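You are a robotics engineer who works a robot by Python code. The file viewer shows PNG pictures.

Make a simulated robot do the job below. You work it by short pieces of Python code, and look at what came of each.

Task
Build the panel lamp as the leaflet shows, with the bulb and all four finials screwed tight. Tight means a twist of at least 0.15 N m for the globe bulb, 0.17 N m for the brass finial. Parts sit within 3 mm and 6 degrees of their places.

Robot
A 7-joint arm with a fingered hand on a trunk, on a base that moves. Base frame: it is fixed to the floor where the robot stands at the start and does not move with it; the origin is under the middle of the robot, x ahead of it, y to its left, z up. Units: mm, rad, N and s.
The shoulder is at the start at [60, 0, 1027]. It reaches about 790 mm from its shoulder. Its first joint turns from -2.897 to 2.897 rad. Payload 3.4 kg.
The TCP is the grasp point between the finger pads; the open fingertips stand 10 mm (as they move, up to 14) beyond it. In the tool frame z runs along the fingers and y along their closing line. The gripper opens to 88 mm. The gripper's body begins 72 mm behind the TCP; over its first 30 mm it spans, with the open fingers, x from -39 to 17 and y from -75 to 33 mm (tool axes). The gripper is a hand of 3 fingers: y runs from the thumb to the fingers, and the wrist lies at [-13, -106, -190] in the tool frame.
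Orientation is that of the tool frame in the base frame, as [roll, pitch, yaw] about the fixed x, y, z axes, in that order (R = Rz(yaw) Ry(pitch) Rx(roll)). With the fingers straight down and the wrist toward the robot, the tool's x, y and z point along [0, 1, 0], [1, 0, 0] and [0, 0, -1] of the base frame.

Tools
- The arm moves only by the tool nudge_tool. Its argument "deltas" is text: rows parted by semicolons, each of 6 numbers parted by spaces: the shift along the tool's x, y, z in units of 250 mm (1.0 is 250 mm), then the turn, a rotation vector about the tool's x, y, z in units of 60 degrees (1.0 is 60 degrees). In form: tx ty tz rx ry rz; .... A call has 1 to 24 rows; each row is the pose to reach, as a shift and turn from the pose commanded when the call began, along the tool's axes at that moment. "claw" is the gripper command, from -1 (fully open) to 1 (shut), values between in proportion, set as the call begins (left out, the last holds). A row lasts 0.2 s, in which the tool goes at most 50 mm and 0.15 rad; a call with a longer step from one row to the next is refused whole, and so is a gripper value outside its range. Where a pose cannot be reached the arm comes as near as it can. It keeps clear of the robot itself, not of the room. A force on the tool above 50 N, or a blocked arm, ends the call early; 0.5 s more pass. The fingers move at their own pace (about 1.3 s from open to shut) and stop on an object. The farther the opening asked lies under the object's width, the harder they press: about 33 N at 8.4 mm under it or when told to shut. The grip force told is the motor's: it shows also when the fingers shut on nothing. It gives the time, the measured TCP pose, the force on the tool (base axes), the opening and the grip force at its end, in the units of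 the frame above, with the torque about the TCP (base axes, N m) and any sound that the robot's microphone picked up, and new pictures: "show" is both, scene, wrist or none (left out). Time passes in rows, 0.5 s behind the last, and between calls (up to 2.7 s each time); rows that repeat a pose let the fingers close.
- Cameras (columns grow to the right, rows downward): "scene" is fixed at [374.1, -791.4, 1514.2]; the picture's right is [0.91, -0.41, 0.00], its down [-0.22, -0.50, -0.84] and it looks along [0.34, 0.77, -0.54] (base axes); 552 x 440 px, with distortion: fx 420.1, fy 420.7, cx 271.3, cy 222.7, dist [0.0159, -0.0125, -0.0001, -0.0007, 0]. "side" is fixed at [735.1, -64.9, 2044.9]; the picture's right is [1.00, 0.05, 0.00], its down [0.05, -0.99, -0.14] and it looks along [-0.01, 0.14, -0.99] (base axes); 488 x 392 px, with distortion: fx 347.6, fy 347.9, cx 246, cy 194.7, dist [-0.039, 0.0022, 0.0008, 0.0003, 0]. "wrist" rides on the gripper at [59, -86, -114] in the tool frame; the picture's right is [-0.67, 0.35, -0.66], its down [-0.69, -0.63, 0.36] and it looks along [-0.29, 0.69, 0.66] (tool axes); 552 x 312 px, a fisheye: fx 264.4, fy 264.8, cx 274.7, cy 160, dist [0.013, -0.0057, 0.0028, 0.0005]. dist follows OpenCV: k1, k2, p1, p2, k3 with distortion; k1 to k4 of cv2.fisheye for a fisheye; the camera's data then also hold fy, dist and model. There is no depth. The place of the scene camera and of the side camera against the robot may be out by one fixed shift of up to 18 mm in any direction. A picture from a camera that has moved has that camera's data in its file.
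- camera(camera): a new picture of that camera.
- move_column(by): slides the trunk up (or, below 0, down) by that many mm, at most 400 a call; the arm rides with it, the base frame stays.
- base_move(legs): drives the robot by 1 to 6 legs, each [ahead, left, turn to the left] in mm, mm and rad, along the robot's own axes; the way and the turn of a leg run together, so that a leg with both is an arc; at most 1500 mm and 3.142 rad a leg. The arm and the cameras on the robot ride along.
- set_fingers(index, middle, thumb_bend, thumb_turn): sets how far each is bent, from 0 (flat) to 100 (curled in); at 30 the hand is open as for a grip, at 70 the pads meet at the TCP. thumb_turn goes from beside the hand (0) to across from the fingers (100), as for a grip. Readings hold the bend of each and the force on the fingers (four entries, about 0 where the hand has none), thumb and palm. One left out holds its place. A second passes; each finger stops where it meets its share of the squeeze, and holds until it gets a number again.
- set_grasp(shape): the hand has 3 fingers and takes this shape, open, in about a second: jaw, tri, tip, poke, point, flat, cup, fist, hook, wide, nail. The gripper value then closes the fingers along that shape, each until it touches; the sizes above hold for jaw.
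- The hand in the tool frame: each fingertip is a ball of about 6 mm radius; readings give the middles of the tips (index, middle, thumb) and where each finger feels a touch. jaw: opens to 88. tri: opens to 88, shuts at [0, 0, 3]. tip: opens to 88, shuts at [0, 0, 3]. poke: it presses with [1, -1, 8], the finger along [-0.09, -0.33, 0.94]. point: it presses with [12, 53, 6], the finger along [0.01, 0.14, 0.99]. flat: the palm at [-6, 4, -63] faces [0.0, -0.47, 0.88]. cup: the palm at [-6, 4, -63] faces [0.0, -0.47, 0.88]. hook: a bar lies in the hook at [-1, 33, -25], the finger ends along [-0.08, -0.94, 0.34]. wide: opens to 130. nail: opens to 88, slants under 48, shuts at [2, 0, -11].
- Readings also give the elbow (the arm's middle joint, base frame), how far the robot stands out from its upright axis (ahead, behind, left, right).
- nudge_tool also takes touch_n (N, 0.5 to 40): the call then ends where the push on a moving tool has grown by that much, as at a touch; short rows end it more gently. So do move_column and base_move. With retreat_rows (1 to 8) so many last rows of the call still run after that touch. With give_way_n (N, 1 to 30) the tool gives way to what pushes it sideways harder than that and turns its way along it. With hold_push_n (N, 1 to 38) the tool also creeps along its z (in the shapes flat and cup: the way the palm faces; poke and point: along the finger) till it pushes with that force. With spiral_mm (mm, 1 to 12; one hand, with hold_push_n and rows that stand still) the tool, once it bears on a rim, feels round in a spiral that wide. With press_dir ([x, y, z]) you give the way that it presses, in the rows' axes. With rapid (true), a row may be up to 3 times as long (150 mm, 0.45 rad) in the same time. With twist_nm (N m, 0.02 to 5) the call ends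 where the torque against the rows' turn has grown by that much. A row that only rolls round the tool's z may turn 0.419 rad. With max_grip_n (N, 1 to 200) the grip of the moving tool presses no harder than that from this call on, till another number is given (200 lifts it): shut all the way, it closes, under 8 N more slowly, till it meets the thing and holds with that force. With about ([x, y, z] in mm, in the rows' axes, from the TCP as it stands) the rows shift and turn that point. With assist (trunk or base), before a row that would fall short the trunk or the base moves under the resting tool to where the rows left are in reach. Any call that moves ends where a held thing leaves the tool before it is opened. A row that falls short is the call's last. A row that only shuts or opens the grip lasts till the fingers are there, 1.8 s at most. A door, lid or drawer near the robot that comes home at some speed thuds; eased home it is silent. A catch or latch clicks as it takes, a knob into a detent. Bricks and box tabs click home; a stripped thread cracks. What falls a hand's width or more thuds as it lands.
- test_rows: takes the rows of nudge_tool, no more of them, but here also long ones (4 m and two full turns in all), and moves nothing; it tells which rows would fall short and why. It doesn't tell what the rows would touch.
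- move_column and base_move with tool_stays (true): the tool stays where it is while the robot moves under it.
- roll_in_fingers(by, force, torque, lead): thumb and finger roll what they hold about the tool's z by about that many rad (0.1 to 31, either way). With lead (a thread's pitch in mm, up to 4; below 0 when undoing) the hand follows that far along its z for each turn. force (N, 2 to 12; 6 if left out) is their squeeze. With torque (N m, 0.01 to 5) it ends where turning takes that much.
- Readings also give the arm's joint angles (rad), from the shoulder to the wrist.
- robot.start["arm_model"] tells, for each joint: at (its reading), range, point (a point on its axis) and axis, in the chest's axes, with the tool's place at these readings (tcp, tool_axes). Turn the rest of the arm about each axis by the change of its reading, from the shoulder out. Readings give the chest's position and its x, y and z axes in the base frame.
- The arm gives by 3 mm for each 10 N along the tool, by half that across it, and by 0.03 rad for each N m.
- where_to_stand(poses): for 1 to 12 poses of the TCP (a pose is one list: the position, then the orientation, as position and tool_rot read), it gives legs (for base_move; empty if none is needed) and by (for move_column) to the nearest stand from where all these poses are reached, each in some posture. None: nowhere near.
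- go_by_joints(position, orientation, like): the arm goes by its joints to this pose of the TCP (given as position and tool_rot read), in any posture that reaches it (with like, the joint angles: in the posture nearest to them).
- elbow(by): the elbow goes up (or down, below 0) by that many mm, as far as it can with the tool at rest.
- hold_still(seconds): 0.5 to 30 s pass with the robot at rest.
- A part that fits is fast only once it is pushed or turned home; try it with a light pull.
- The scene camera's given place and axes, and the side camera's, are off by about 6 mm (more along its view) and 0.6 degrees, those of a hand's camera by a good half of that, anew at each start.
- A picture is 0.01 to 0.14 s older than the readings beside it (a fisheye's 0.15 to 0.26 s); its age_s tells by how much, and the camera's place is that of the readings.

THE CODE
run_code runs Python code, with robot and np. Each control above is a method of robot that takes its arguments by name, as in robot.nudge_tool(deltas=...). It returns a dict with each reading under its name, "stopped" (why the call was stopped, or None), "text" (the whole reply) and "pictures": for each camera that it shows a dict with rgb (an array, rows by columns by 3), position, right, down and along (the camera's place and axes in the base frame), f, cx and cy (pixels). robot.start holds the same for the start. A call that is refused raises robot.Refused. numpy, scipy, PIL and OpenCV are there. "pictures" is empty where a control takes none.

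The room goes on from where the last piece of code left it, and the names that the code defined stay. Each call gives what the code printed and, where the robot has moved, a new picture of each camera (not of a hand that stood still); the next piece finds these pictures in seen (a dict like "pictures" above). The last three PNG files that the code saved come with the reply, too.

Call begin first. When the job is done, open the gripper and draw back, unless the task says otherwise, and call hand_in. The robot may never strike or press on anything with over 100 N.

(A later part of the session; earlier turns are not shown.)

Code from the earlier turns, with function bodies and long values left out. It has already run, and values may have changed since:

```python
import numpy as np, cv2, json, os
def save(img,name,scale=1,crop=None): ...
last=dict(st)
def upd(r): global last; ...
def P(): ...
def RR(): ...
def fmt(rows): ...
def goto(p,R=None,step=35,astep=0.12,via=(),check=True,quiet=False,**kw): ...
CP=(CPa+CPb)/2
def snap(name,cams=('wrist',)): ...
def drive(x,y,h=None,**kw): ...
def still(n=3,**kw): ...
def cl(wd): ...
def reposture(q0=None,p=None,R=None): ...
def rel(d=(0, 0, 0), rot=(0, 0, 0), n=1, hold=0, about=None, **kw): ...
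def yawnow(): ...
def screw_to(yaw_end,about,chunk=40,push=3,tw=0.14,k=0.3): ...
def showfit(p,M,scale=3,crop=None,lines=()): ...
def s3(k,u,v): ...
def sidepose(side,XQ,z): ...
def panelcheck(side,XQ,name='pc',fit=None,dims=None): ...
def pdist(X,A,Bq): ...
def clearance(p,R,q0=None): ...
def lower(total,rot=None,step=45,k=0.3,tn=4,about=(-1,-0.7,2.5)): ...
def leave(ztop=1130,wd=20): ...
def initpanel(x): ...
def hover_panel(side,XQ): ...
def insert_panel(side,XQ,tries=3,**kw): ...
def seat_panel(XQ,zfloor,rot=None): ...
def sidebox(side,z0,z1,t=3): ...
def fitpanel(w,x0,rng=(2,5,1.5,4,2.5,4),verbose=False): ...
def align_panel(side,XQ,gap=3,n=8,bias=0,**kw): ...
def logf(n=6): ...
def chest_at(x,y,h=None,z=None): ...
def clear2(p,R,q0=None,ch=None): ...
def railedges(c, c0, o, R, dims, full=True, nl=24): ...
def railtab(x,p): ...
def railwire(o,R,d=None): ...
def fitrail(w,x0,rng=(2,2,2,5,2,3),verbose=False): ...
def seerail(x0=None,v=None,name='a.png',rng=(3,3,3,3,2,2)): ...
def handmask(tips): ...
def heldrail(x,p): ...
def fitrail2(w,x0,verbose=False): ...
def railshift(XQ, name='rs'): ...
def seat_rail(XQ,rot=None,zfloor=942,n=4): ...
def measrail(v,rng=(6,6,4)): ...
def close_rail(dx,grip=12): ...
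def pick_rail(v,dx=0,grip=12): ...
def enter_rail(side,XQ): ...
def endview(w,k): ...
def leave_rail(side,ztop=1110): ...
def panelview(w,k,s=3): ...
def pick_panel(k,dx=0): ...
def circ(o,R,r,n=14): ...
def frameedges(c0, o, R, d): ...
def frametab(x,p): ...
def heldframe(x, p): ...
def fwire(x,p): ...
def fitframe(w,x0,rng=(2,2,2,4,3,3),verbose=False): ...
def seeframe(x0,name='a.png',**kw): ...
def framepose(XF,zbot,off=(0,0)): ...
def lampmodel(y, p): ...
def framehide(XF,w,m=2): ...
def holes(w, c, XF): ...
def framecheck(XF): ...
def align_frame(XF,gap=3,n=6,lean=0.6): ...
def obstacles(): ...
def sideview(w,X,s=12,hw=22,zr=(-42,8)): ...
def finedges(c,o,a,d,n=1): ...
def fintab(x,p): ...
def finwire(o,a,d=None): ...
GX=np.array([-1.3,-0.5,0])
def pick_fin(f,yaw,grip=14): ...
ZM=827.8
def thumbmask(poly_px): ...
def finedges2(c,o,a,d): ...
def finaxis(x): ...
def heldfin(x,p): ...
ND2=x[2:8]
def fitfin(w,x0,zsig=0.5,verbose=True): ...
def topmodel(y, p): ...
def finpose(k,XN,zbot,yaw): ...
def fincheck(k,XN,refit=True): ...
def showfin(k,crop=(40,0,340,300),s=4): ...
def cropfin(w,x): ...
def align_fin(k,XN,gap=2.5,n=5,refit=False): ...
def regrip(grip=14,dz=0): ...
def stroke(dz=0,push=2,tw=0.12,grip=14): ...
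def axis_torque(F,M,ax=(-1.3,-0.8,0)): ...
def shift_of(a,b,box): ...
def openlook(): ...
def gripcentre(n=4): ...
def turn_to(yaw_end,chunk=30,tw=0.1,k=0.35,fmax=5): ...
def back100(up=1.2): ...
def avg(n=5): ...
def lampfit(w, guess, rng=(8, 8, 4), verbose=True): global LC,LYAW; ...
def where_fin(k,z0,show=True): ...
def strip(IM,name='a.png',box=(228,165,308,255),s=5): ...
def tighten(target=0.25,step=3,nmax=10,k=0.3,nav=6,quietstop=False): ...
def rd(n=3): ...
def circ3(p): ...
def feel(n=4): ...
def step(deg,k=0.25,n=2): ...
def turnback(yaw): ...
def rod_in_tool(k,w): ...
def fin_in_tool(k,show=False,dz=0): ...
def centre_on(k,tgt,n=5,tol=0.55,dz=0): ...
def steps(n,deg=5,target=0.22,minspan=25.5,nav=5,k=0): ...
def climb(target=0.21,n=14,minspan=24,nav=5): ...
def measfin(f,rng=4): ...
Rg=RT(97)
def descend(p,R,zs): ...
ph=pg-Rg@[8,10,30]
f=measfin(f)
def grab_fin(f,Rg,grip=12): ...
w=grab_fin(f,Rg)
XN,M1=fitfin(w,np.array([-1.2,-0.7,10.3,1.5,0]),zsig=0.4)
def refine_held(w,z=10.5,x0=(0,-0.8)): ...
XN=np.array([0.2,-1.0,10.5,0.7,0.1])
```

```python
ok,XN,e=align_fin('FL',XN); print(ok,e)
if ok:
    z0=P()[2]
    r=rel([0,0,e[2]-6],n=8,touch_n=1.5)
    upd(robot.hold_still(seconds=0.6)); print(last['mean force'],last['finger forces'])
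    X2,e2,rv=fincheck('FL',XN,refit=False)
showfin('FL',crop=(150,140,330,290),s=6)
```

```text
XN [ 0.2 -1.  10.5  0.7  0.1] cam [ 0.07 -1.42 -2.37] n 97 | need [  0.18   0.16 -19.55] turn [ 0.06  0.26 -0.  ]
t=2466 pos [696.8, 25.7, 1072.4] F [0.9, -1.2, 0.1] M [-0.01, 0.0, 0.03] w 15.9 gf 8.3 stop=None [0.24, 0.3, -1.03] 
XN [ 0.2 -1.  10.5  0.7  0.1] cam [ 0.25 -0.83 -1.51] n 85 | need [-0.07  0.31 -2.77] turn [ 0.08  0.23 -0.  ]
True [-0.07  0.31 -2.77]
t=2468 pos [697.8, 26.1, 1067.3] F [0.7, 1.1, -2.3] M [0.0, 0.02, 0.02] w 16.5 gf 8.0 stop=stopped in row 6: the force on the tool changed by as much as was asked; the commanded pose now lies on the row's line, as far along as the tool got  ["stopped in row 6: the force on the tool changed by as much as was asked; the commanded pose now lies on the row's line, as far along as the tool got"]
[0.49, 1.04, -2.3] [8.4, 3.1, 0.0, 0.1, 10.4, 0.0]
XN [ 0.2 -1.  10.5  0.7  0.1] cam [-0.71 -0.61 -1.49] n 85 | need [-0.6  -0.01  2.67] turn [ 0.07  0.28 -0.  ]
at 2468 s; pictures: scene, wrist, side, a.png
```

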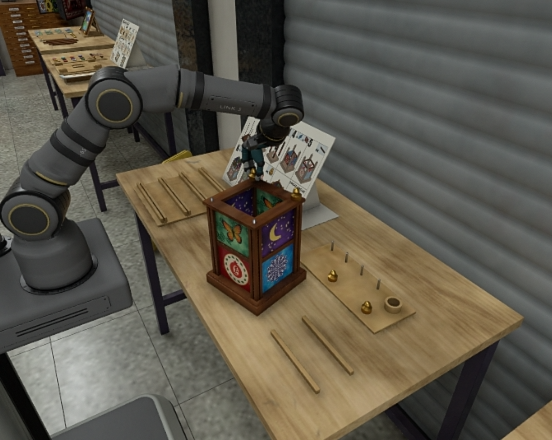

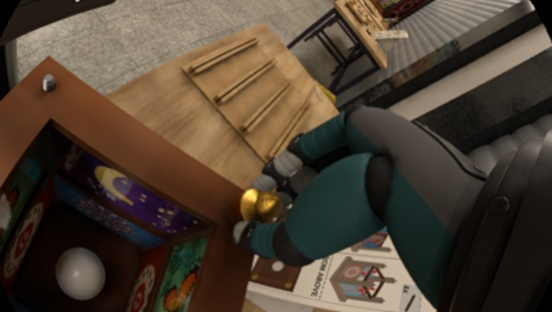

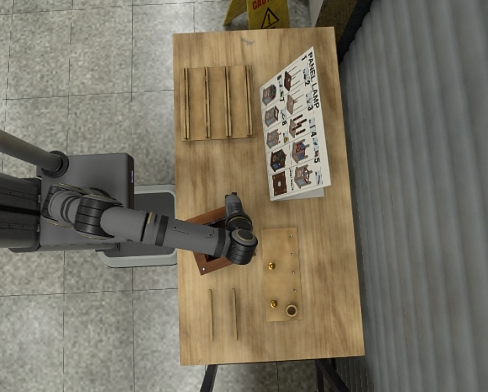

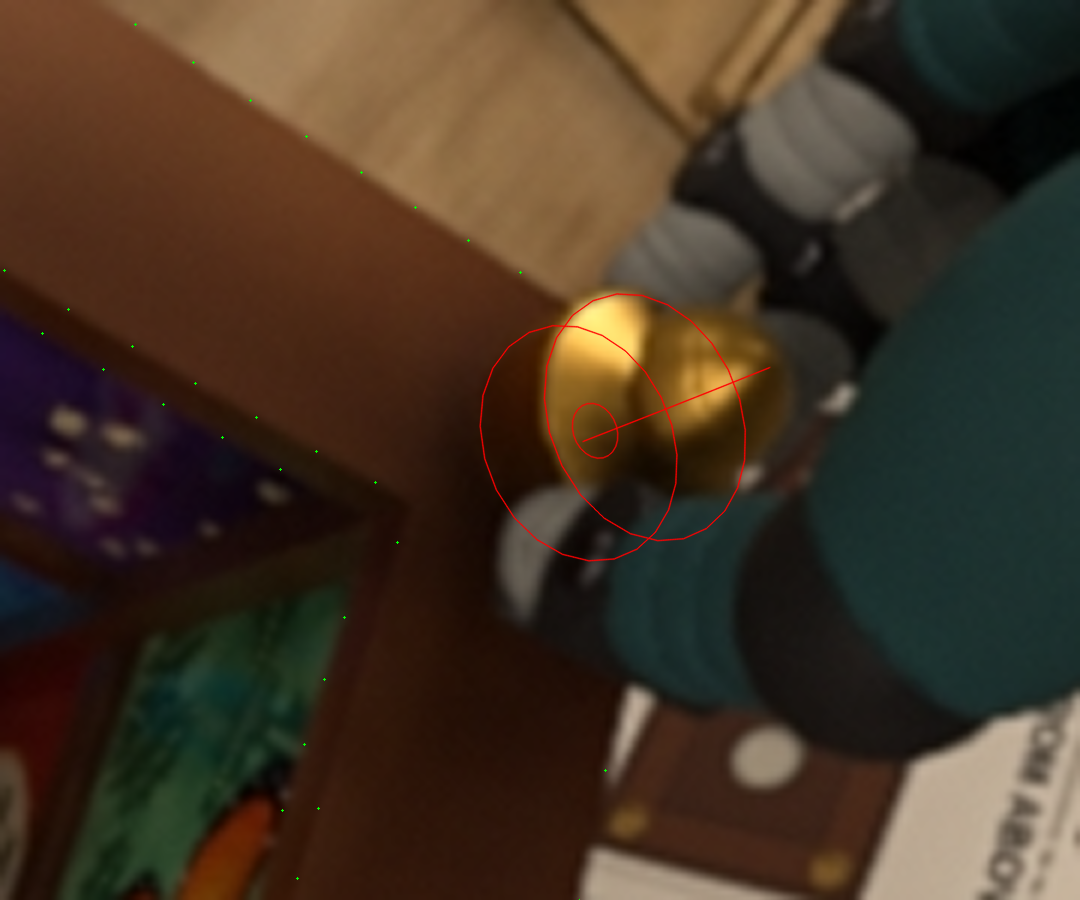

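```python
AB=[0.3,-1.0,8]
print(screw_to(-100,AB,chunk=33.4,push=2,tw=0.12,k=0.25))
s=feel(2)
rel([0,0,1.6],n=2,hold=4); print(last['mean force'])
s=feel(2)
```

```text
t=2470 pos [697.7, 25.7, 1066.8] F [1.5, -0.5, 1.4] M [-0.01, 0.02, 0.04] w 14.7 gf 12.2 stop=None [1.2, -1.24, 1.8] 
   yaw 66.6 [8.0, 3.1, 0.1, 0.1, 11.2, 0.0] [0.305, 0.375, 0.009, 1.569, 0.709, 1.145, -1.642]
t=2472 pos [697.7, 23.9, 1066.3] F [-0.2, -3.2, 1.6] M [-0.01, 0.0, 0.04] w 15.6 gf 12.1 stop=None [0.64, -2.95, 1.29] 
   yaw 33.4 [7.3, 3.9, 0.1, 0.0, 11.7, 0.0] [0.197, 0.169, -0.044, 1.847, 0.67, 0.712, -1.141]
t=2474 pos [698.0, 23.4, 1066.3] F [-2.3, -3.1, 1.3] M [-0.02, 0.0, 0.02] w 15.6 gf 12.1 stop=None [-1.69, -3.21, 1.73] 
   yaw -0.1 [7.1, 4.0, 0.0, 0.1, 12.1, 0.0] [-0.045, 0.07, -0.136, 1.972, -0.005, 0.44, 0.024]
t=2477 pos [695.4, 23.0, 1066.3] F [-2.4, -2.8, 1.9] M [-0.03, 0.0, -0.02] w 15.3 gf 12.3 stop=None [-2.7, -2.84, 1.86] 
   yaw -33.4 [8.0, 2.9, 0.0, 0.0, 11.0, 0.0] [-0.265, 0.133, -0.194, 1.897, -0.656, 0.726, 1.183]
t=2479 pos [696.2, 23.8, 1065.6] F [-3.3, -1.2, 0.3] M [0.0, 0.0, 0.0] w 15.1 gf 12.3 stop=None [-3.27, -0.75, 1.73] 
   yaw -67.0 [8.0, 3.5, 0.0, 0.0, 11.4, 0.1] [-0.354, 0.326, -0.22, 1.649, -0.641, 1.157, 1.682]
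t=2481 pos [695.0, 24.2, 1065.2] F [-3.2, 2.6, 1.5] M [-0.02, 0.0, 0.0] w 15.1 gf 11.5 stop=None [-2.62, 2.13, 1.6] 
   yaw -100.0 [7.5, 3.1, 0.0, 0.0, 11.8, 0.1] [-0.351, 0.574, -0.272, 1.299, -0.456, 1.562, 2.016]
False
yaw -100 tq 0.008 span 27.4 gf 12 f [ 7.4  3.  11.8] F [-3.2  2.4  1.1] Mxy [-0.03 -0.02] T [[5.4, 13.0, 2.8], [-8.8, 10.2, 2.5], [0.6, -15.8, 2.3]] C [[4.2, 9.0, 3.0], [-6.4, 6.5, 3.1], [-0.2, -12.8, 2.3]]
t=2483 pos [694.8, 24.3, 1065.5] F [-1.8, 1.5, -1.8] M [-0.01, -0.02, 0.03] w 15.0 gf 12.3 stop=None [-2.08, 1.35, -0.98] 
[-2.08, 1.35, -0.98]
yaw -100 tq 0.026 span 27.4 gf 12 f [ 7.5  2.6 11.5] F [-1.7  1.5 -1.1] Mxy [-0.03 -0.02] T [[5.4, 13.0, 2.8], [-8.8, 10.2, 2.5], [0.6, -15.8, 2.3]] C [[3.7, 9.3, 2.7], [-7.1, 5.4, 3.4], [0.1, -12.8, 1.0]]
at 2484 s; pictures: scene, wrist, side
```

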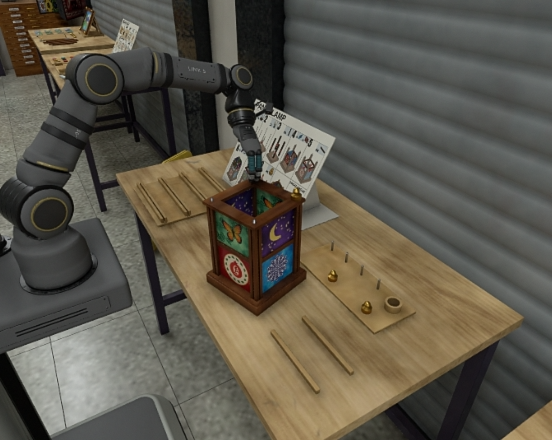

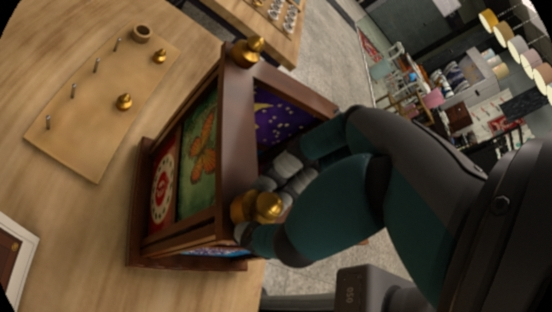

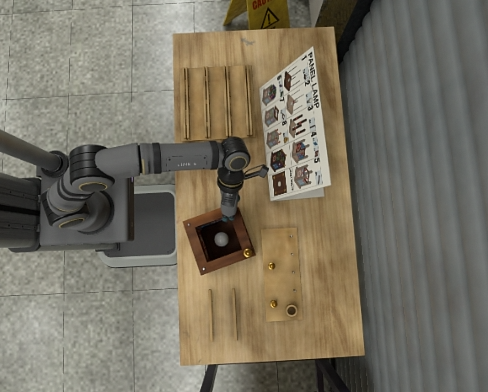

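```python
rel([0,0,1.2],n=2,hold=4); s=feel(2)
if s['F'][2]<-2:
    rel([0,0,-1.5],n=2,hold=3)
    still(4,claw=cl(36)); rel([0,0,0.6],hold=1)
    GC=np.array([-0.8,-0.8]); print(turnback(100))
    x,p,a=fin_in_tool('FL',True,dz=3.4)
```

```text
t=2485 pos [695.2, 23.9, 1066.4] F [-2.4, 1.5, -3.2] M [-0.08, 0.0, 0.06] w 14.7 gf 12.2 stop=None [-3.38, 2.19, -3.57] 
yaw -100 tq 0.028 span 27.4 gf 12 f [ 7.2  3.1 11.5] F [-3.5  2.  -3.8] Mxy [-0.03 -0.01] T [[5.4, 13.0, 2.8], [-8.8, 10.2, 2.5], [0.6, -15.8, 2.3]] C [[4.2, 9.2, 3.0], [-7.2, 7.2, 2.6], [-0.2, -13.0, 1.0]]
t=2488 pos [695.2, 23.8, 1066.2] F [-3.3, 3.0, -2.5] M [-0.04, 0.01, 0.04] w 14.7 gf 12.0 stop=None [-2.94, 1.81, -2.05] 
t=2491 pos [695.7, 22.5, 1066.5] F [0.0, -0.4, -0.5] M [-0.02, -0.03, -0.01] w 33.8 gf 0.0 stop=None  
t=2494 pos [694.5, 22.7, 1067.3] F [-0.1, -0.3, 0.4] M [-0.01, -0.02, -0.02] w 33.8 gf 0.0 stop=None  
t=2497 pos [692.9, 23.5, 1066.1] F [-0.5, 0.6, -0.1] M [0.02, 0.0, 0.0] w 33.8 gf 0.1 stop=None  
t=2499 pos [693.0, 23.5, 1066.5] F [-0.7, 0.8, -0.3] M [0.05, 0.02, 0.01] w 33.8 gf 0.0 stop=None  
False
rod in tool [-3.2  0.8 10.7] axis [-0.01  0.02 -1.  ] | finial [-3.7  0.2] n 19
at 2499 s; pictures: scene, wrist, side, a.png
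```

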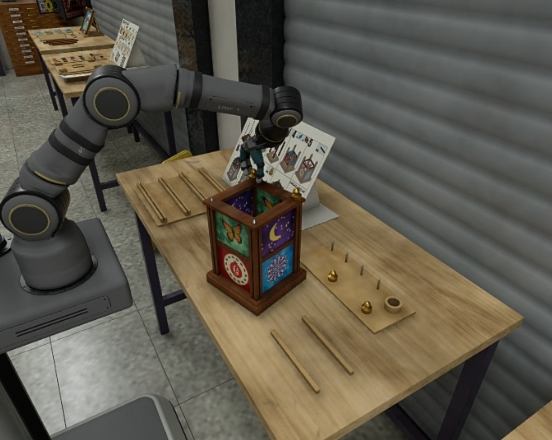

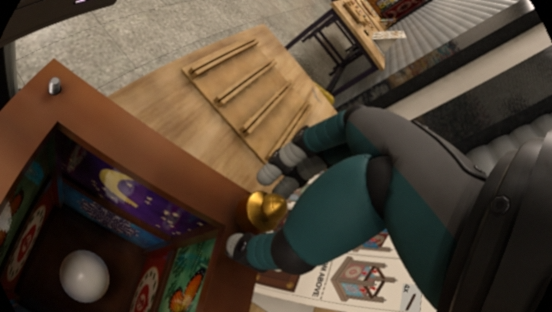

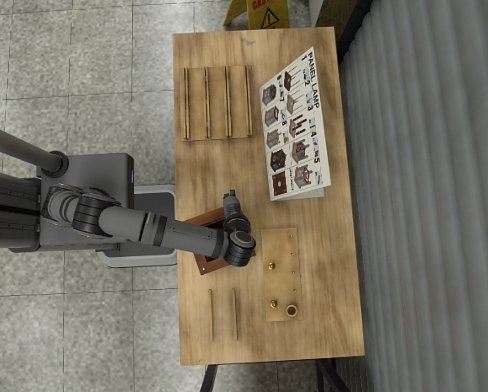

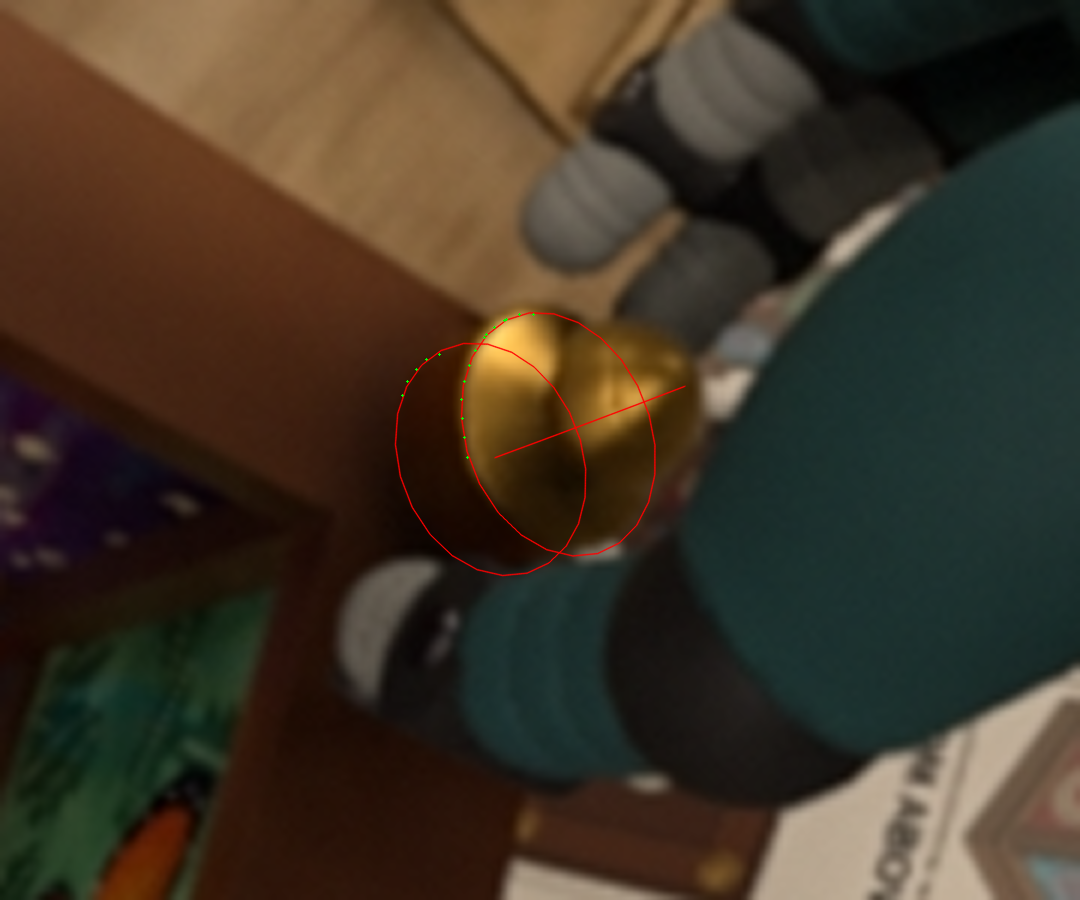

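```python
TURNED={'FL':200}
def run_stroke(k,y0=100,y1=-100,grip=10,zf=11.9,tw=0.1):
    global AB,GC
    dz=max(0,3.4-(TURNED[k]-200)/360*0.97)
    centre_on(k,[-0.8,-0.5,zf],dz=dz,tol=0.8,n=4)
    still(9,claw=1,max_grip_n=5); still(3,claw=1,max_grip_n=grip); s=feel(3)
    assert s['span']>26 and s['f'][2]>3 and np.linalg.norm(s['F'])<4.5
    c=0.5*(circ3(s['C'])[0]+circ3(s['T'])[0]); GC=np.array([0.5*(c[0]-0.8),c[1]]); AB=[float(GC[0]),float(GC[1]),8]
    ys=yawnow(); stop=False
    while yawnow()>y1+3 and not stop:
        F=np.array(last.get('mean force',[0,0,0])); d=np.clip(0.2*F,-0.8,0.8); d[2]=0
        a=min(33.4,yawnow()-y1); R0=RR(); n=int(np.ceil(a/5))
        rows=[list(R0.T@d/250*j/n)+list(R0.T@np.array([0,0,-a])/60*j/n) for j in list(range(1,n+1))+[n]*3]
        r=upd(robot.nudge_tool(deltas=fmt(rows),about=AB,twist_nm=tw))
        T=np.array(r['fingertips']); span=0.5*(T[0,1]+T[1,1])-T[2,1]; F=np.array(r.get('mean force',r['force']))
        print('  %.0f:F%s Mz%.2f sp%.0f'%(yawnow(),F.round(1),r['moment'][2],span),end='')
        if r['stopped'] or np.linalg.norm(F)>6 or span<24.5: stop=True; print('\n  STOP',r['stopped'])
    print(); TURNED[k]+=ys-yawnow(); s=feel(4); print('turned',round(TURNED[k]))
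    return stop or s['tq']>0.07,s
def release_back(y0=100):
    still(4,claw=cl(36)); upd(robot.nudge_tool(deltas=fmt([list(RR().T@np.array([0,0,1.0])/250)+[0,0,0]]*2)))
    assert not turnback(y0)
for i in range(3):
    st,s=run_stroke('FL')
    if st: break
    release_back()
```

```text
rod in tool [-3.2  0.8 10.6] axis [-0.01  0.02 -1.  ] | finial [-3.7  0.1] n 18
t=2501 pos [695.8, 24.1, 1065.4] F [0.1, 0.2, -0.4] M [0.02, 0.0, 0.02] w 33.8 gf 0.2 stop=None [0.13, 0.01, 0.18] 
rod in tool [-0.8  0.5  9. ] axis [-0.01  0.02 -1.  ] | finial [-1.3 -0.1] n 22
yaw 100 tq -0.023 span 27.9 gf 10 f [5.7 3.3 9.1] F [-0.6 -0.2  0. ] Mxy [-0.02 -0.  ] T [[5.8, 14.5, 3.1], [-9.7, 12.3, 2.6], [-0.3, -14.5, 2.0]] C [[4.0, 10.8, 2.6], [-6.9, 9.9, 3.1], [0.2, -11.2, 1.5]]
  67:F[-1.5 -0.   0.6] Mz0.04 sp28  33:F[ 1.4 -1.4 -0.2] Mz0.01 sp28  0:F[-0.7 -0.7  0.1] Mz0.00 sp28  -33:F[ 0.7 -1.3  0.6] Mz0.02 sp28  -67:F[-1.6 -1.   0.4] Mz0.02 sp28  -100:F[-1.8 -0.2 -0.1] Mz0.04 sp29
yaw -100 tq 0.019 span 28.6 gf 10 f [7.4 6.2 9.5] F [-1.7  0.7  0. ] Mxy [ 0.02 -0.  ] T [[4.2, 14.1, 2.6], [-9.0, 13.4, 3.5], [-0.2, -14.9, 2.9]] C [[3.0, 11.9, 3.1], [-7.0, 9.8, 4.3], [-0.0, -11.2, 2.8]]
turned 400
t=2527 pos [696.2, 25.3, 1065.7] F [0.4, 0.6, 0.0] M [-0.02, 0.01, -0.01] w 33.7 gf 0.1 stop=None  
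t=2530 pos [695.8, 23.7, 1066.0] F [-0.1, -0.3, 0.3] M [-0.02, -0.02, 0.03] w 33.7 gf 0.1 stop=None  
t=2532 pos [696.0, 23.1, 1065.1] F [-0.4, 0.1, 0.0] M [-0.03, 0.02, 0.0] w 33.7 gf 0.0 stop=None  
rod in tool [-1.1  1.8  9.7] axis [-0.    0.03 -1.  ] | finial [-1.6  1.2] n 20
t=2533 pos [696.1, 25.4, 1065.8] F [0.0, -0.8, 0.7] M [0.0, 0.03, 0.0] w 33.7 gf 0.1 stop=None [-0.07, 0.06, -0.26] 
rod in tool [-0.4 -0.3  9.5] axis [-0.    0.03 -1.  ] | finial [-0.8 -0.8] n 24
yaw 100 tq 0.009 span 28.9 gf 7 f [4.5 2.4 5.4] F [-0.1  1.1  0. ] Mxy [-0.02  0.01] T [[4.6, 13.0, 4.7], [-9.2, 10.9, 3.6], [-1.6, -17.0, 1.7]] C [[4.2, 10.0, 3.0], [-7.7, 7.8, 4.1], [1.2, -12.0, 1.7]]
  67:F[ 0.2 -0.6  0.2] Mz0.00 sp29  33:F[ 1.  -2.5  0.3] Mz0.04 sp29  -0:F[-1.6 -2.7  0.2] Mz0.02 sp29  -34:F[-2.8 -0.8 -0.3] Mz0.01 sp28  -67:F[-3.7 -0.6  0.2] Mz0.02 sp28  -100:F[-2.1  1.5  0.1] Mz-0.01 sp28
yaw -100 tq 0.015 span 28.3 gf 10 f [6.  2.2 9.6] F [-2.1  1.6 -0. ] Mxy [0.01 0.  ] T [[6.1, 13.0, 3.3], [-8.8, 10.9, 2.8], [-1.0, -16.4, 2.3]] C [[4.1, 8.6, 2.8], [-6.8, 7.2, 3.2], [0.3, -13.0, 1.9]]
turned 600
t=2559 pos [697.0, 24.6, 1066.3] F [-0.3, -0.4, 0.9] M [-0.01, 0.0, -0.01] w 35.2 gf 0.1 stop=None  
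t=2562 pos [693.5, 23.4, 1065.7] F [0.6, -0.3, -0.1] M [0.0, -0.02, 0.01] w 35.2 gf 0.0 stop=None  
t=2564 pos [693.9, 23.2, 1065.6] F [-0.4, -0.3, 0.1] M [0.0, 0.03, -0.03] w 35.2 gf 0.1 stop=None  
rod in tool [-2.3  0.3 10.9] axis [ 0.01  0.04 -1.  ] | finial [-2.7 -0.3] n 19
t=2565 pos [697.0, 25.4, 1064.1] F [-0.5, 0.1, -0.6] M [-0.03, -0.02, 0.01] w 35.2 gf 0.1 stop=None [0.2, -0.09, -0.02] 
rod in tool [ 0.  -0.1  9.4] axis [ 0.    0.04 -1.  ] | finial [-0.4 -0.5] n 24
yaw 100 tq -0.017 span 28.1 gf 10 f [7.3 2.3 9. ] F [0.  0.8 0.2] Mxy [-0.02  0.02] T [[4.7, 13.9, 4.4], [-10.5, 10.9, 2.4], [0.0, -15.7, 2.0]] C [[5.3, 11.0, 3.7], [-6.8, 8.4, 3.1], [-0.1, -11.5, 1.8]]
  67:F[0.3 0.7 0.2] Mz0.02 sp30  33:F[ 1.4 -1.8 -0.2] Mz-0.01 sp28  -0:F[-0.8 -2.5 -0.1] Mz0.02 sp28  -33:F[-2.2 -3.1 -0.2] Mz0.02 sp28  -67:F[-2.1 -1.7  0.1] Mz-0.02 sp28  -100:F[-3.5  0.5  0.2] Mz0.01 sp28
yaw -100 tq 0.019 span 28.1 gf 10 f [7.7 2.2 9.7] F [-4.1  0.6  0. ] Mxy [-0.   -0.01] T [[4.8, 12.8, 2.4], [-9.3, 11.1, 3.0], [-0.4, -16.2, 1.3]] C [[4.9, 9.9, 3.1], [-5.9, 8.3, 2.8], [-0.3, -11.8, 1.6]]
turned 800
t=2592 pos [696.4, 23.3, 1067.0] F [-0.2, 0.2, 0.1] M [0.04, -0.01, 0.01] w 34.6 gf 0.1 stop=None  
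t=2595 pos [695.6, 22.6, 1066.4] F [0.4, -0.2, 0.0] M [0.01, 0.04, 0.0] w 34.6 gf 0.1 stop=None  
t=2596 pos [695.4, 22.1, 1066.4] F [-0.5, -0.1, 0.0] M [0.05, 0.0, 0.02] w 34.6 gf 0.0 stop=None
at 2596 s; pictures: scene, wrist, side
```

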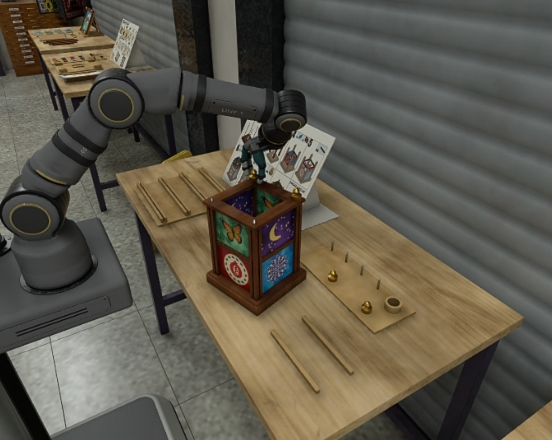

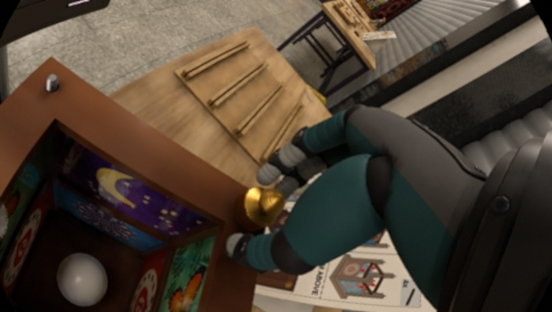

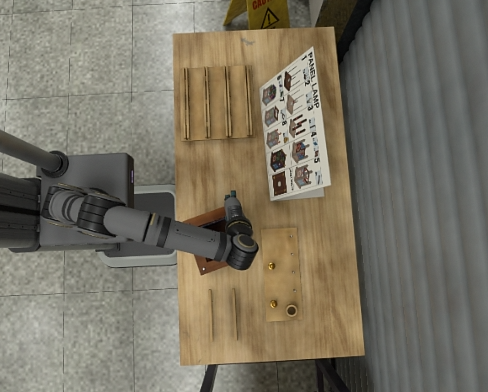

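```python
def centre_on(k,tgt,n=5,tol=0.55,dz=0):
    for i in range(n):
        x,p,a=fin_in_tool(k,dz=dz); e=x-np.array(tgt); e[2]+=dz
        rho=np.degrees(np.cross([0,0,-1.],a))
        if np.abs(e[:2]).max()>7 or np.linalg.norm(rho)>6: raise RuntimeError('odd fit')
        if np.abs(e).max()<tol and np.linalg.norm(rho)<1.0: return True
        if np.abs(e).max()<1.2: e=e*0.8
        if np.linalg.norm(rho)<0.6: rho=rho*0
        m=1 if abs(e[2])<3 else 3
        rows=[list(e/250*j/m)+list(rho/60*j/m) for j in list(range(1,m+1))+[m]*3]
        r=upd(robot.nudge_tool(deltas=fmt(rows),about=[float(v) for v in tgt],**({'touch_n':2.5} if e[2]>2 else {})))
        if r['stopped']: print(r['stopped'])
    return False
def turnback(yaw):
    while abs(yawnow()-yaw)>2:
        a=np.clip(yaw-yawnow(),-100,100); n=int(np.ceil(abs(a)/7))
        r=upd(robot.nudge_tool(deltas=fmt([[0,0,0,0,0,-a/60*j/n] for j in range(1,n+1)]),about=[float(GC[0]),float(GC[1]),8],touch_n=3))
        if r['stopped']: print(r['stopped'],r['force'],r.get('touch')); return True
    return False
def run_stroke(k,y0=100,y1=-100,grip=10,zf=11.9,tw=0.1):
    global AB,GC
    dz=max(0,3.4-(TURNED[k]-200)/360*0.97)
    centre_on(k,[-0.8,-0.5,zf],dz=dz,tol=0.8,n=4)
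    still(9,claw=1,max_grip_n=5); still(3,claw=1,max_grip_n=grip); s=feel(3)
    assert s['span']>26 and s['f'][2]>3 and np.linalg.norm(s['F'])<4.5
    c=0.5*(circ3(s['C'])[0]+circ3(s['T'])[0]); GC=np.array([0.5*(c[0]-0.8),c[1]]); AB=[float(GC[0]),float(GC[1]),8]
    ys=yawnow(); stop=False
    while yawnow()>y1+3 and not stop:
        F=np.array(last.get('mean force',[0,0,0])); d=np.clip(0.2*F,-0.8,0.8); d[2]=0
        a=min(33.4,yawnow()-y1); R0=RR(); n=int(np.ceil(a/5))
        rows=[list(R0.T@d/250*j/n)+[0,0,a/60*j/n] for j in list(range(1,n+1))+[n]*3]
        r=upd(robot.nudge_tool(deltas=fmt(rows),about=AB,twist_nm=tw))
        T=np.array(r['fingertips']); span=0.5*(T[0,1]+T[1,1])-T[2,1]; F=np.array(r.get('mean force',r['force']))
        print('  %.0f:F%s Mz%.2f sp%.0f'%(yawnow(),F.round(1),r['moment'][2],span),end='')
        if r['stopped'] or np.linalg.norm(F)>6 or span<24.5 or r['moment'][2]>0.1: stop=True; print('\n  STOP',r['stopped'])
    print(); TURNED[k]+=ys-yawnow(); s=feel(4); print('turned',round(TURNED[k]))
    return stop or s['tq']>0.07,s
for i in range(3):
    st,s=run_stroke('FL')
    if st: break
    release_back()
```

```text
rod in tool [-1.6  1.7 11.2] axis [ 0.01  0.06 -1.  ] | finial [-2.   1.2] n 25
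rod in tool [-0.3 -0.2 10.5] axis [-0.01  0.   -1.  ] | finial [-0.7 -0.7] n 25
yaw 100 tq -0.017 span 28.6 gf 11 f [6.4 3.3 9.3] F [-0.9  0.   0.1] Mxy [-0.03  0.01] T [[5.2, 14.3, 3.7], [-9.0, 11.6, 2.7], [0.0, -15.6, 1.4]] C [[3.9, 11.1, 3.1], [-7.2, 9.3, 2.8], [0.1, -12.4, 1.7]]
  67:F[-1.  -0.3  0.3] Mz0.00 sp28  33:F[ 1.  -1.3  0. ] Mz0.01 sp28  0:F[ 0.8 -1.7  0. ] Mz0.00 sp28  -34:F[-2.6 -1.1 -0. ] Mz0.04 sp28  -67:F[-0.5 -2.4 -0.1] Mz0.04 sp28  -100:F[-0.8 -0.1  0.2] Mz0.01 sp28
yaw -100 tq 0.037 span 27.8 gf 10 f [7.  5.4 9.4] F [-1.8 -0.7  0. ] Mxy [-0.   -0.01] T [[5.5, 11.9, 3.6], [-8.5, 12.3, 3.2], [0.2, -15.7, 3.3]] C [[3.8, 10.0, 3.2], [-6.8, 8.9, 2.7], [-0.0, -11.9, 1.8]]
turned 1001
rod in tool [-0.9  0.4 11.5] axis [-0.01  0.   -1.  ] | finial [-1.2 -0.2] n 28
rod in tool [-0.   0.5 11.2] axis [-0.01  0.   -1.  ] | finial [-0.4  0. ] n 30
yaw 100 tq -0.007 span 28.9 gf 10 f [9.  2.8 9.9] F [-1.   1.9 -0. ] Mxy [-0.06  0.01] T [[5.3, 13.9, 4.8], [-9.8, 10.5, 3.4], [0.1, -16.7, 2.9]] C [[3.9, 10.0, 4.2], [-7.6, 8.3, 3.6], [0.1, -11.8, 1.9]]
  66:F[ 1.8  0.6 -0.2] Mz0.03 sp29  33:F[ 0.8 -2.3  0.2] Mz0.08 sp28  -0:F[-1.7 -1.3  0.4] Mz0.02 sp28  -34:F[-3.1 -0.  -0. ] Mz0.06 sp27  -67:F[-2.8  1.  -0.3] Mz0.05 sp26  -100:F[-2.4  1.  -0.3] Mz0.01 sp28
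yaw -100 tq 0.003 span 27.5 gf 10 f [ 8.4  1.7 12. ] F [-2.9  1.5 -0.1] Mxy [-0.03 -0.01] T [[5.0, 12.6, 4.5], [-8.5, 10.7, 4.0], [0.3, -15.9, 2.8]] C [[4.0, 10.1, 2.8], [-7.3, 6.6, 4.1], [1.0, -13.0, 1.8]]
turned 1200
rod in tool [-1.5  0.1 12.3] axis [-0.01 -0.   -1.  ] | finial [-1.9 -0.3] n 28
rod in tool [-0.7  0.4 12.1] axis [-0.01  0.   -1.  ] | finial [-1.  -0.2] n 32
rod in tool [-0.7  0.  10.8] axis [-0.01  0.   -1.  ] | finial [-1.1 -0.5] n 28
yaw 100 tq 0.013 span 29.6 gf 10 f [6.2 2.7 8. ] F [-0.1 -0.1 -0.2] Mxy [ 0.02 -0.  ] T [[5.0, 15.0, 2.9], [-10.4, 11.8, 4.0], [1.5, -16.2, 2.5]] C [[3.0, 11.0, 2.7], [-6.1, 9.0, 4.2], [0.2, -12.1, 2.0]]
  66:F[ 0.3 -1.4 -0.2] Mz0.03 sp28  33:F[-0.2 -3.2  0. ] Mz0.04 sp28  -0:F[-1.7 -1.4 -0.1] Mz0.04 sp28  -34:F[-3.6 -1.  -0.1] Mz0.02 sp28  -67:F[-3.5  0.7  0. ] Mz0.03 sp27  -100:F[-1.7  1.9  0. ] Mz0.07 sp27
yaw -100 tq 0.035 span 27.0 gf 10 f [5.6 2.4 9.8] F [-1.7  2.5 -0.1] Mxy [-0.02 -0.02] T [[5.3, 14.0, 3.3], [-9.7, 11.2, 3.8], [0.5, -14.4, 2.9]] C [[4.9, 11.0, 2.9], [-6.6, 7.6, 2.7], [0.7, -12.2, 1.1]]
turned 1400
at 2693 s; pictures: scene, wrist, side
```

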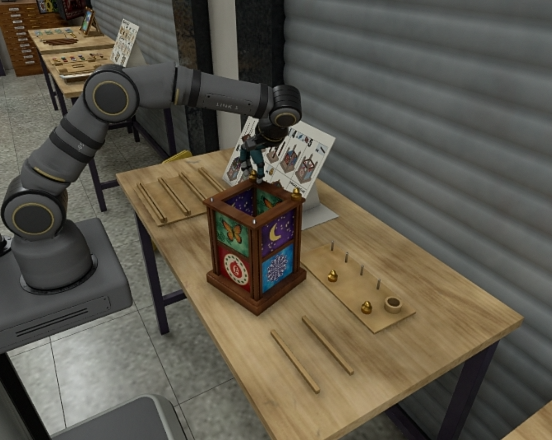

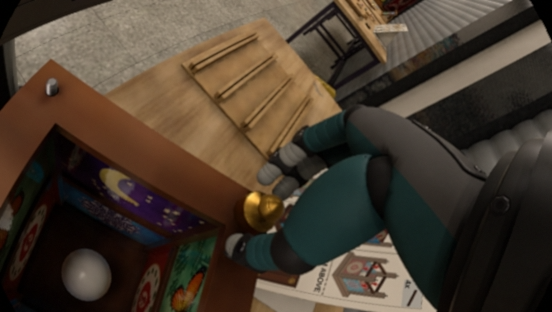

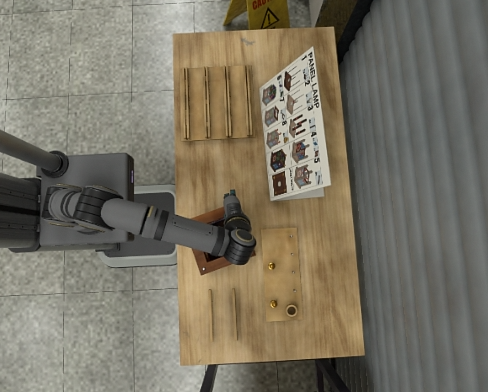

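```python
def to_shape(sh,wd=36):
    rel([0,0,14],n=3); r=upd(robot.set_grasp(shape=sh)); still(6,claw=cl(wd)); rel([0,0,-11],n=3,touch_n=2.5,hold=1)
def bite(k,tgt=(0.7,-0.5,11.6),grips=(11,18),dz=0):
    global GC
    centre_on(k,list(tgt),dz=dz)
    still(14,claw=1,max_grip_n=3); s=feel(5); c=0.5*(circ3(s['C'])[0]+circ3(s['T'])[0]); print('centre',c)
    GC=np.array([0.5*(c[0]+tgt[0]+0.3),c[1]])
    for g in grips:
        still(5,claw=1,max_grip_n=g); s=feel(3)
        if s['span']<25.5 or np.linalg.norm(s['F'])>5: print('poor bite'); return False
    return True
to_shape('tri')
if bite('FL'): s,b=climb(0.21,n=9)
```

```text
t=2694 pos [696.3, 22.9, 1078.2] F [-1.1, 1.6, -0.2] M [-0.03, 0.03, 0.0] w 35.6 gf 0.2 stop=None  
t=2698 pos [694.4, 24.0, 1067.7] F [-0.1, 0.8, 0.0] M [-0.01, -0.01, -0.01] w 36.8 gf 0.1 stop=None  
rod in tool [-2.5  1.2 15.5] axis [-0.01 -0.   -1.  ] | finial [-2.9  0.9] n 32
rod in tool [ 0.6 -0.2 11.6] axis [-0.01 -0.   -1.  ] | finial [ 0.2 -0.5] n 31
yaw 100 tq -0.002 span 30.4 gf 3 f [1.5 2.  2.8] F [-0.3  0.3 -0.1] Mxy [0.01 0.01] T [[6.4, 14.1, 3.1], [-7.6, 13.0, 4.2], [0.1, -16.8, 3.2]] C [[4.7, 10.1, 3.1], [-5.9, 9.0, 4.0], [-0.0, -13.3, 3.1]]
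centre [ 0.54 -1.02]
yaw 100 tq 0.029 span 28.6 gf 11 f [ 4.5  6.5 10.3] F [ 0.8 -0.  -0.1] Mxy [-0.01 -0.02] T [[6.4, 14.1, 3.1], [-6.6, 12.2, 2.9], [0.2, -15.5, 1.8]] C [[6.4, 10.2, 2.0], [-6.2, 9.2, 2.8], [0.9, -12.3, 1.7]]
yaw 100 tq -0.008 span 28.2 gf 12 f [ 5.4  6.5 11.2] F [1.6 0.2 0. ] Mxy [-0.01 -0.03] T [[8.1, 13.4, 3.0], [-6.8, 11.8, 3.4], [1.9, -15.6, 2.9]] C [[6.1, 10.0, 3.0], [-6.0, 8.2, 2.9], [2.0, -12.5, 2.2]]
yaw 100 tq -0.005 span 28.2 gf 12 f [ 5.4  6.4 11.2] F [1.4 0.  0.1] Mxy [-0.03 -0.03] T [[8.1, 13.4, 3.0], [-6.8, 11.8, 3.4], [1.9, -15.6, 2.9]] C [[5.8, 9.8, 3.2], [-6.0, 8.3, 3.3], [2.0, -12.2, 1.9]]
yaw 95 tq 0.014 span 29.0 gf 13 f [ 6.6  7.6 11.5] F [0.8 0.8 0. ] Mxy [-0.02  0.  ] T [[7.1, 13.2, 3.3], [-6.9, 12.1, 2.8], [-0.4, -16.4, 2.6]] C [[5.9, 10.3, 3.1], [-6.0, 8.3, 2.8], [1.1, -11.9, 2.4]]
yaw 90 tq 0.033 span 28.7 gf 12 f [ 6.5  7.  11.3] F [1.8 0.8 0. ] Mxy [ 0.01 -0.01] T [[7.2, 13.5, 3.7], [-6.9, 12.1, 2.8], [0.7, -15.9, 2.3]] C [[5.9, 10.1, 2.8], [-5.9, 8.1, 3.0], [2.1, -11.9, 2.1]]
yaw 85 tq -0.005 span 28.5 gf 18 f [ 7.8  9.5 16.3] F [ 3.2 -0.   0. ] Mxy [-0.04 -0.01] T [[8.3, 12.9, 2.4], [-7.2, 11.9, 2.3], [1.6, -16.1, 2.2]] C [[7.0, 10.0, 2.3], [-5.6, 8.2, 4.3], [1.0, -11.9, 0.7]]
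yaw 80 tq 0.043 span 26.4 gf 18 f [ 8.8  9.2 16.8] F [ 2.9 -0.4  0.1] Mxy [-0.05 -0.03] T [[8.3, 13.7, 2.9], [-6.4, 11.5, 2.8], [0.8, -13.8, 2.4]] C [[5.9, 10.9, 3.0], [-4.9, 7.8, 3.7], [1.8, -12.1, 2.1]]
yaw 75 tq 0.019 span 28.1 gf 18 f [ 8.5  8.6 16.2] F [ 1.7 -1.5 -0.7] Mxy [-0.05 -0.  ] T [[7.8, 13.4, 2.9], [-7.7, 11.1, 3.3], [0.5, -15.8, 1.9]] C [[6.0, 10.0, 2.7], [-5.6, 7.9, 3.8], [0.7, -12.1, 1.0]]
yaw 70 tq 0.032 span 28.1 gf 18 f [ 8.5  9.  17.1] F [ 1.8 -2.7 -0.3] Mxy [-0.06 -0.02] T [[7.8, 13.4, 2.9], [-7.7, 11.1, 3.3], [-0.9, -15.9, 2.1]] C [[6.1, 10.4, 3.2], [-5.9, 8.0, 3.8], [-0.2, -13.2, 0.9]]
yaw 65 tq 0.045 span 28.4 gf 18 f [ 8.9  9.1 16.7] F [ 1.9 -2.1 -0.2] Mxy [-0.04 -0.02] T [[7.8, 13.4, 2.9], [-7.8, 11.1, 3.4], [-0.5, -16.1, 1.8]] C [[6.0, 10.0, 2.9], [-5.4, 8.1, 3.8], [0.2, -12.5, 1.1]]
yaw 60 tq 0.022 span 28.6 gf 18 f [ 9.1  9.4 17.7] F [ 2.  -2.2 -0.8] Mxy [-0.07 -0.04] T [[7.8, 13.4, 2.9], [-7.8, 11.1, 3.5], [-0.3, -16.3, 1.6]] C [[6.2, 9.9, 2.8], [-6.3, 7.8, 4.0], [0.9, -12.4, 1.0]]
yaw 55 tq 0.030 span 28.1 gf 18 f [ 9.2 10.4 17.8] F [ 2.  -2.3 -0.7] Mxy [-0.08 -0.01] T [[7.8, 13.4, 2.9], [-7.2, 10.8, 3.2], [-0.7, -16.0, 2.7]] C [[5.1, 10.0, 2.6], [-5.4, 8.2, 3.8], [-0.1, -12.8, 0.8]]
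best 0.045
at 2747 s; pictures: scene, wrist, side
```

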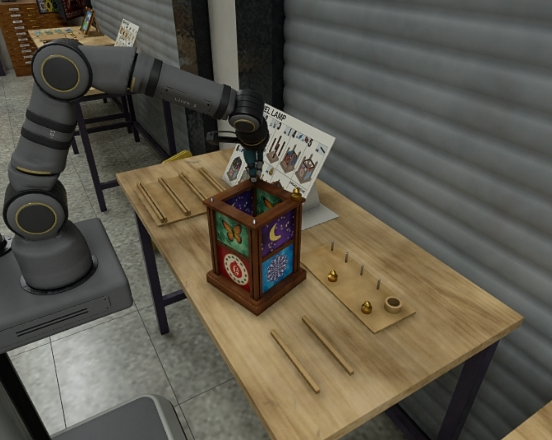

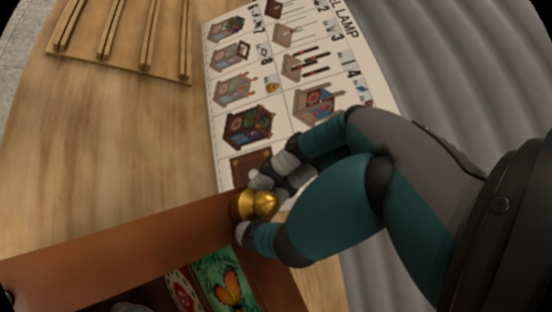

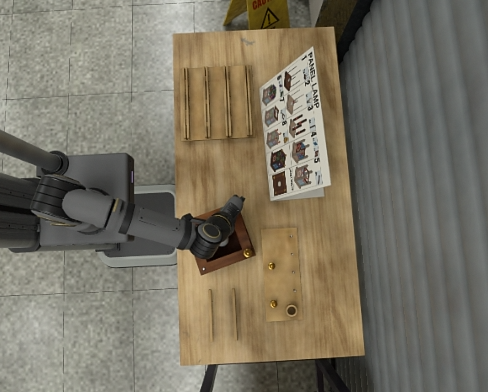

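```python
TURNED['FL']+=45
def run_on(k,y1=-100,deg=12,lim=0.075):
    while yawnow()>y1+3:
        F=np.array(last.get('mean force',[0,0,0])); d=np.clip(0.15*F,-0.5,0.5)*(np.linalg.norm(F[:2])>2.5); d[2]=0
        R0=RR(); n=4; y=yawnow()
        rows=[list(R0.T@d/250*j/n)+[0,0,deg/60*j/n] for j in list(range(1,n+1))+[n]*2]
        r=upd(robot.nudge_tool(deltas=fmt(rows),about=[float(GC[0]),float(GC[1]),8],twist_nm=0.12))
        s=feel(3); TURNED[k]+=y-yawnow()
        if r['stopped'] or s['tq']>lim or s['span']<25 or np.linalg.norm(s['F'])>5.5: print('stop',r['stopped']); return True,s
    return False,s
st,s=run_on('FL'); print(TURNED)
```

```text
yaw 43 tq 0.044 span 28.1 gf 18 f [ 9.5  7.7 17.3] F [-0.2 -1.9 -1.3] Mxy [-0.06 -0.03] T [[7.8, 13.4, 2.9], [-7.5, 10.1, 3.4], [-0.2, -16.3, 1.7]] C [[6.2, 9.7, 2.8], [-5.0, 8.1, 3.8], [1.1, -12.8, 1.0]]
yaw 31 tq 0.082 span 27.7 gf 19 f [ 9.6  8.1 18.8] F [-1.6 -3.7 -3.2] Mxy [-0.05 -0.  ] T [[6.7, 12.3, 3.1], [-7.5, 10.1, 3.4], [-0.7, -16.5, 2.2]] C [[5.0, 9.9, 2.7], [-5.1, 7.6, 3.4], [-0.0, -12.9, 1.0]]
stop None
{'FL': np.float64(1469.2453289923399)}
at 2753 s; pictures: scene, wrist, side
```

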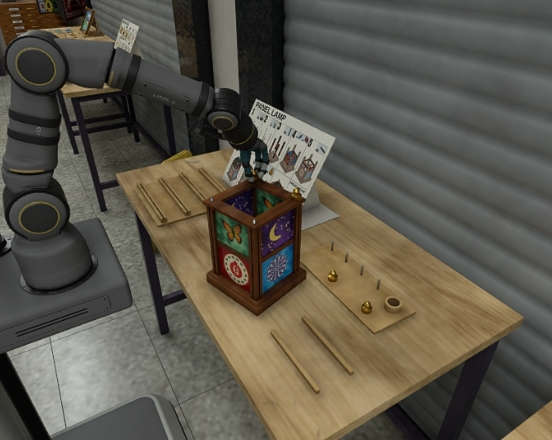

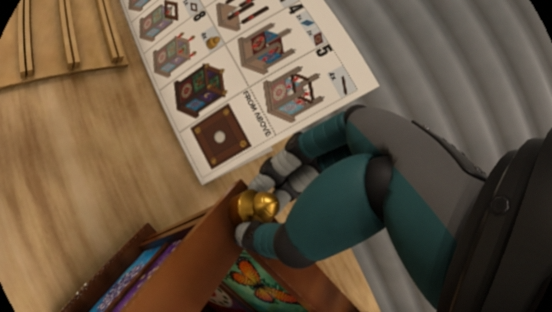

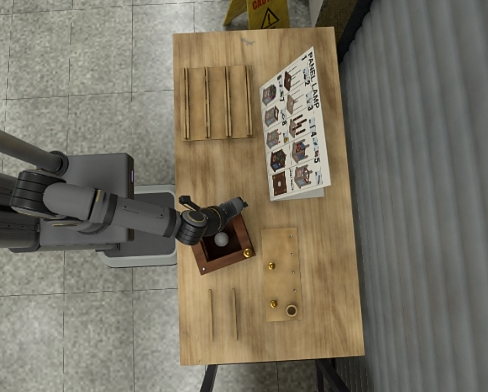

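```python
rel([-0.2,-0.5,-0.9],hold=2)
s,b=climb(0.21,n=10)
```

```text
t=2754 pos [698.1, 23.7, 1064.0] F [-0.3, -2.4, 0.7] M [0.01, -0.08, 0.06] w 13.8 gf 18.0 stop=None [-0.4, -2.66, 0.17] 
yaw 31 tq 0.077 span 27.6 gf 18 f [10.3  8.5 17.3] F [ 0.2 -2.1  0. ] Mxy [-0.07 -0.02] T [[6.4, 11.8, 2.5], [-7.5, 10.1, 3.4], [-1.0, -16.6, 2.4]] C [[5.5, 10.2, 1.9], [-5.4, 8.2, 4.1], [0.3, -12.9, 1.2]]
yaw 26 tq 0.084 span 26.5 gf 18 f [10.6  8.1 17.2] F [-0. -2. -0.] Mxy [-0.02 -0.01] T [[7.8, 13.2, 3.1], [-7.5, 10.1, 3.4], [-0.6, -14.9, 2.3]] C [[4.9, 10.1, 2.0], [-5.1, 7.9, 3.8], [1.0, -13.4, 0.7]]
yaw 21 tq 0.076 span 26.5 gf 18 f [10.6  8.  17.3] F [-0.3 -1.9  0.1] Mxy [-0.02 -0.01] T [[7.8, 13.2, 3.1], [-7.5, 10.1, 3.4], [-0.6, -14.9, 2.3]] C [[5.2, 10.2, 1.8], [-5.2, 7.7, 3.9], [1.2, -12.9, 1.1]]
yaw 16 tq 0.090 span 26.2 gf 18 f [ 9.9  7.5 18.9] F [-3.2 -3.8 -0. ] Mxy [-0.01 -0.02] T [[6.4, 12.0, 3.5], [-7.5, 10.1, 3.4], [-1.0, -15.2, 1.5]] C [[5.0, 10.1, 2.2], [-5.2, 7.9, 3.8], [0.1, -12.7, 1.6]]
yaw 11 tq 0.109 span 26.2 gf 18 f [10.6  8.3 18.5] F [-1.4 -3.7 -0.1] Mxy [-0.04 -0.03] T [[6.4, 12.0, 3.5], [-7.5, 10.1, 3.4], [-1.0, -15.2, 1.5]] C [[4.8, 9.9, 2.0], [-4.6, 8.1, 4.1], [0.2, -13.0, 1.8]]
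yaw 6 tq 0.120 span 26.9 gf 18 f [ 9.5  8.6 19.8] F [-2.1 -6.  -1.6] Mxy [-0.01 -0.03] T [[7.7, 12.6, 3.4], [-7.7, 10.4, 3.1], [0.4, -15.4, 2.3]] C [[5.6, 10.0, 2.2], [-3.9, 8.3, 5.1], [0.9, -12.8, 2.2]]
best 0.120
at 2772 s; pictures: scene, wrist, side
```

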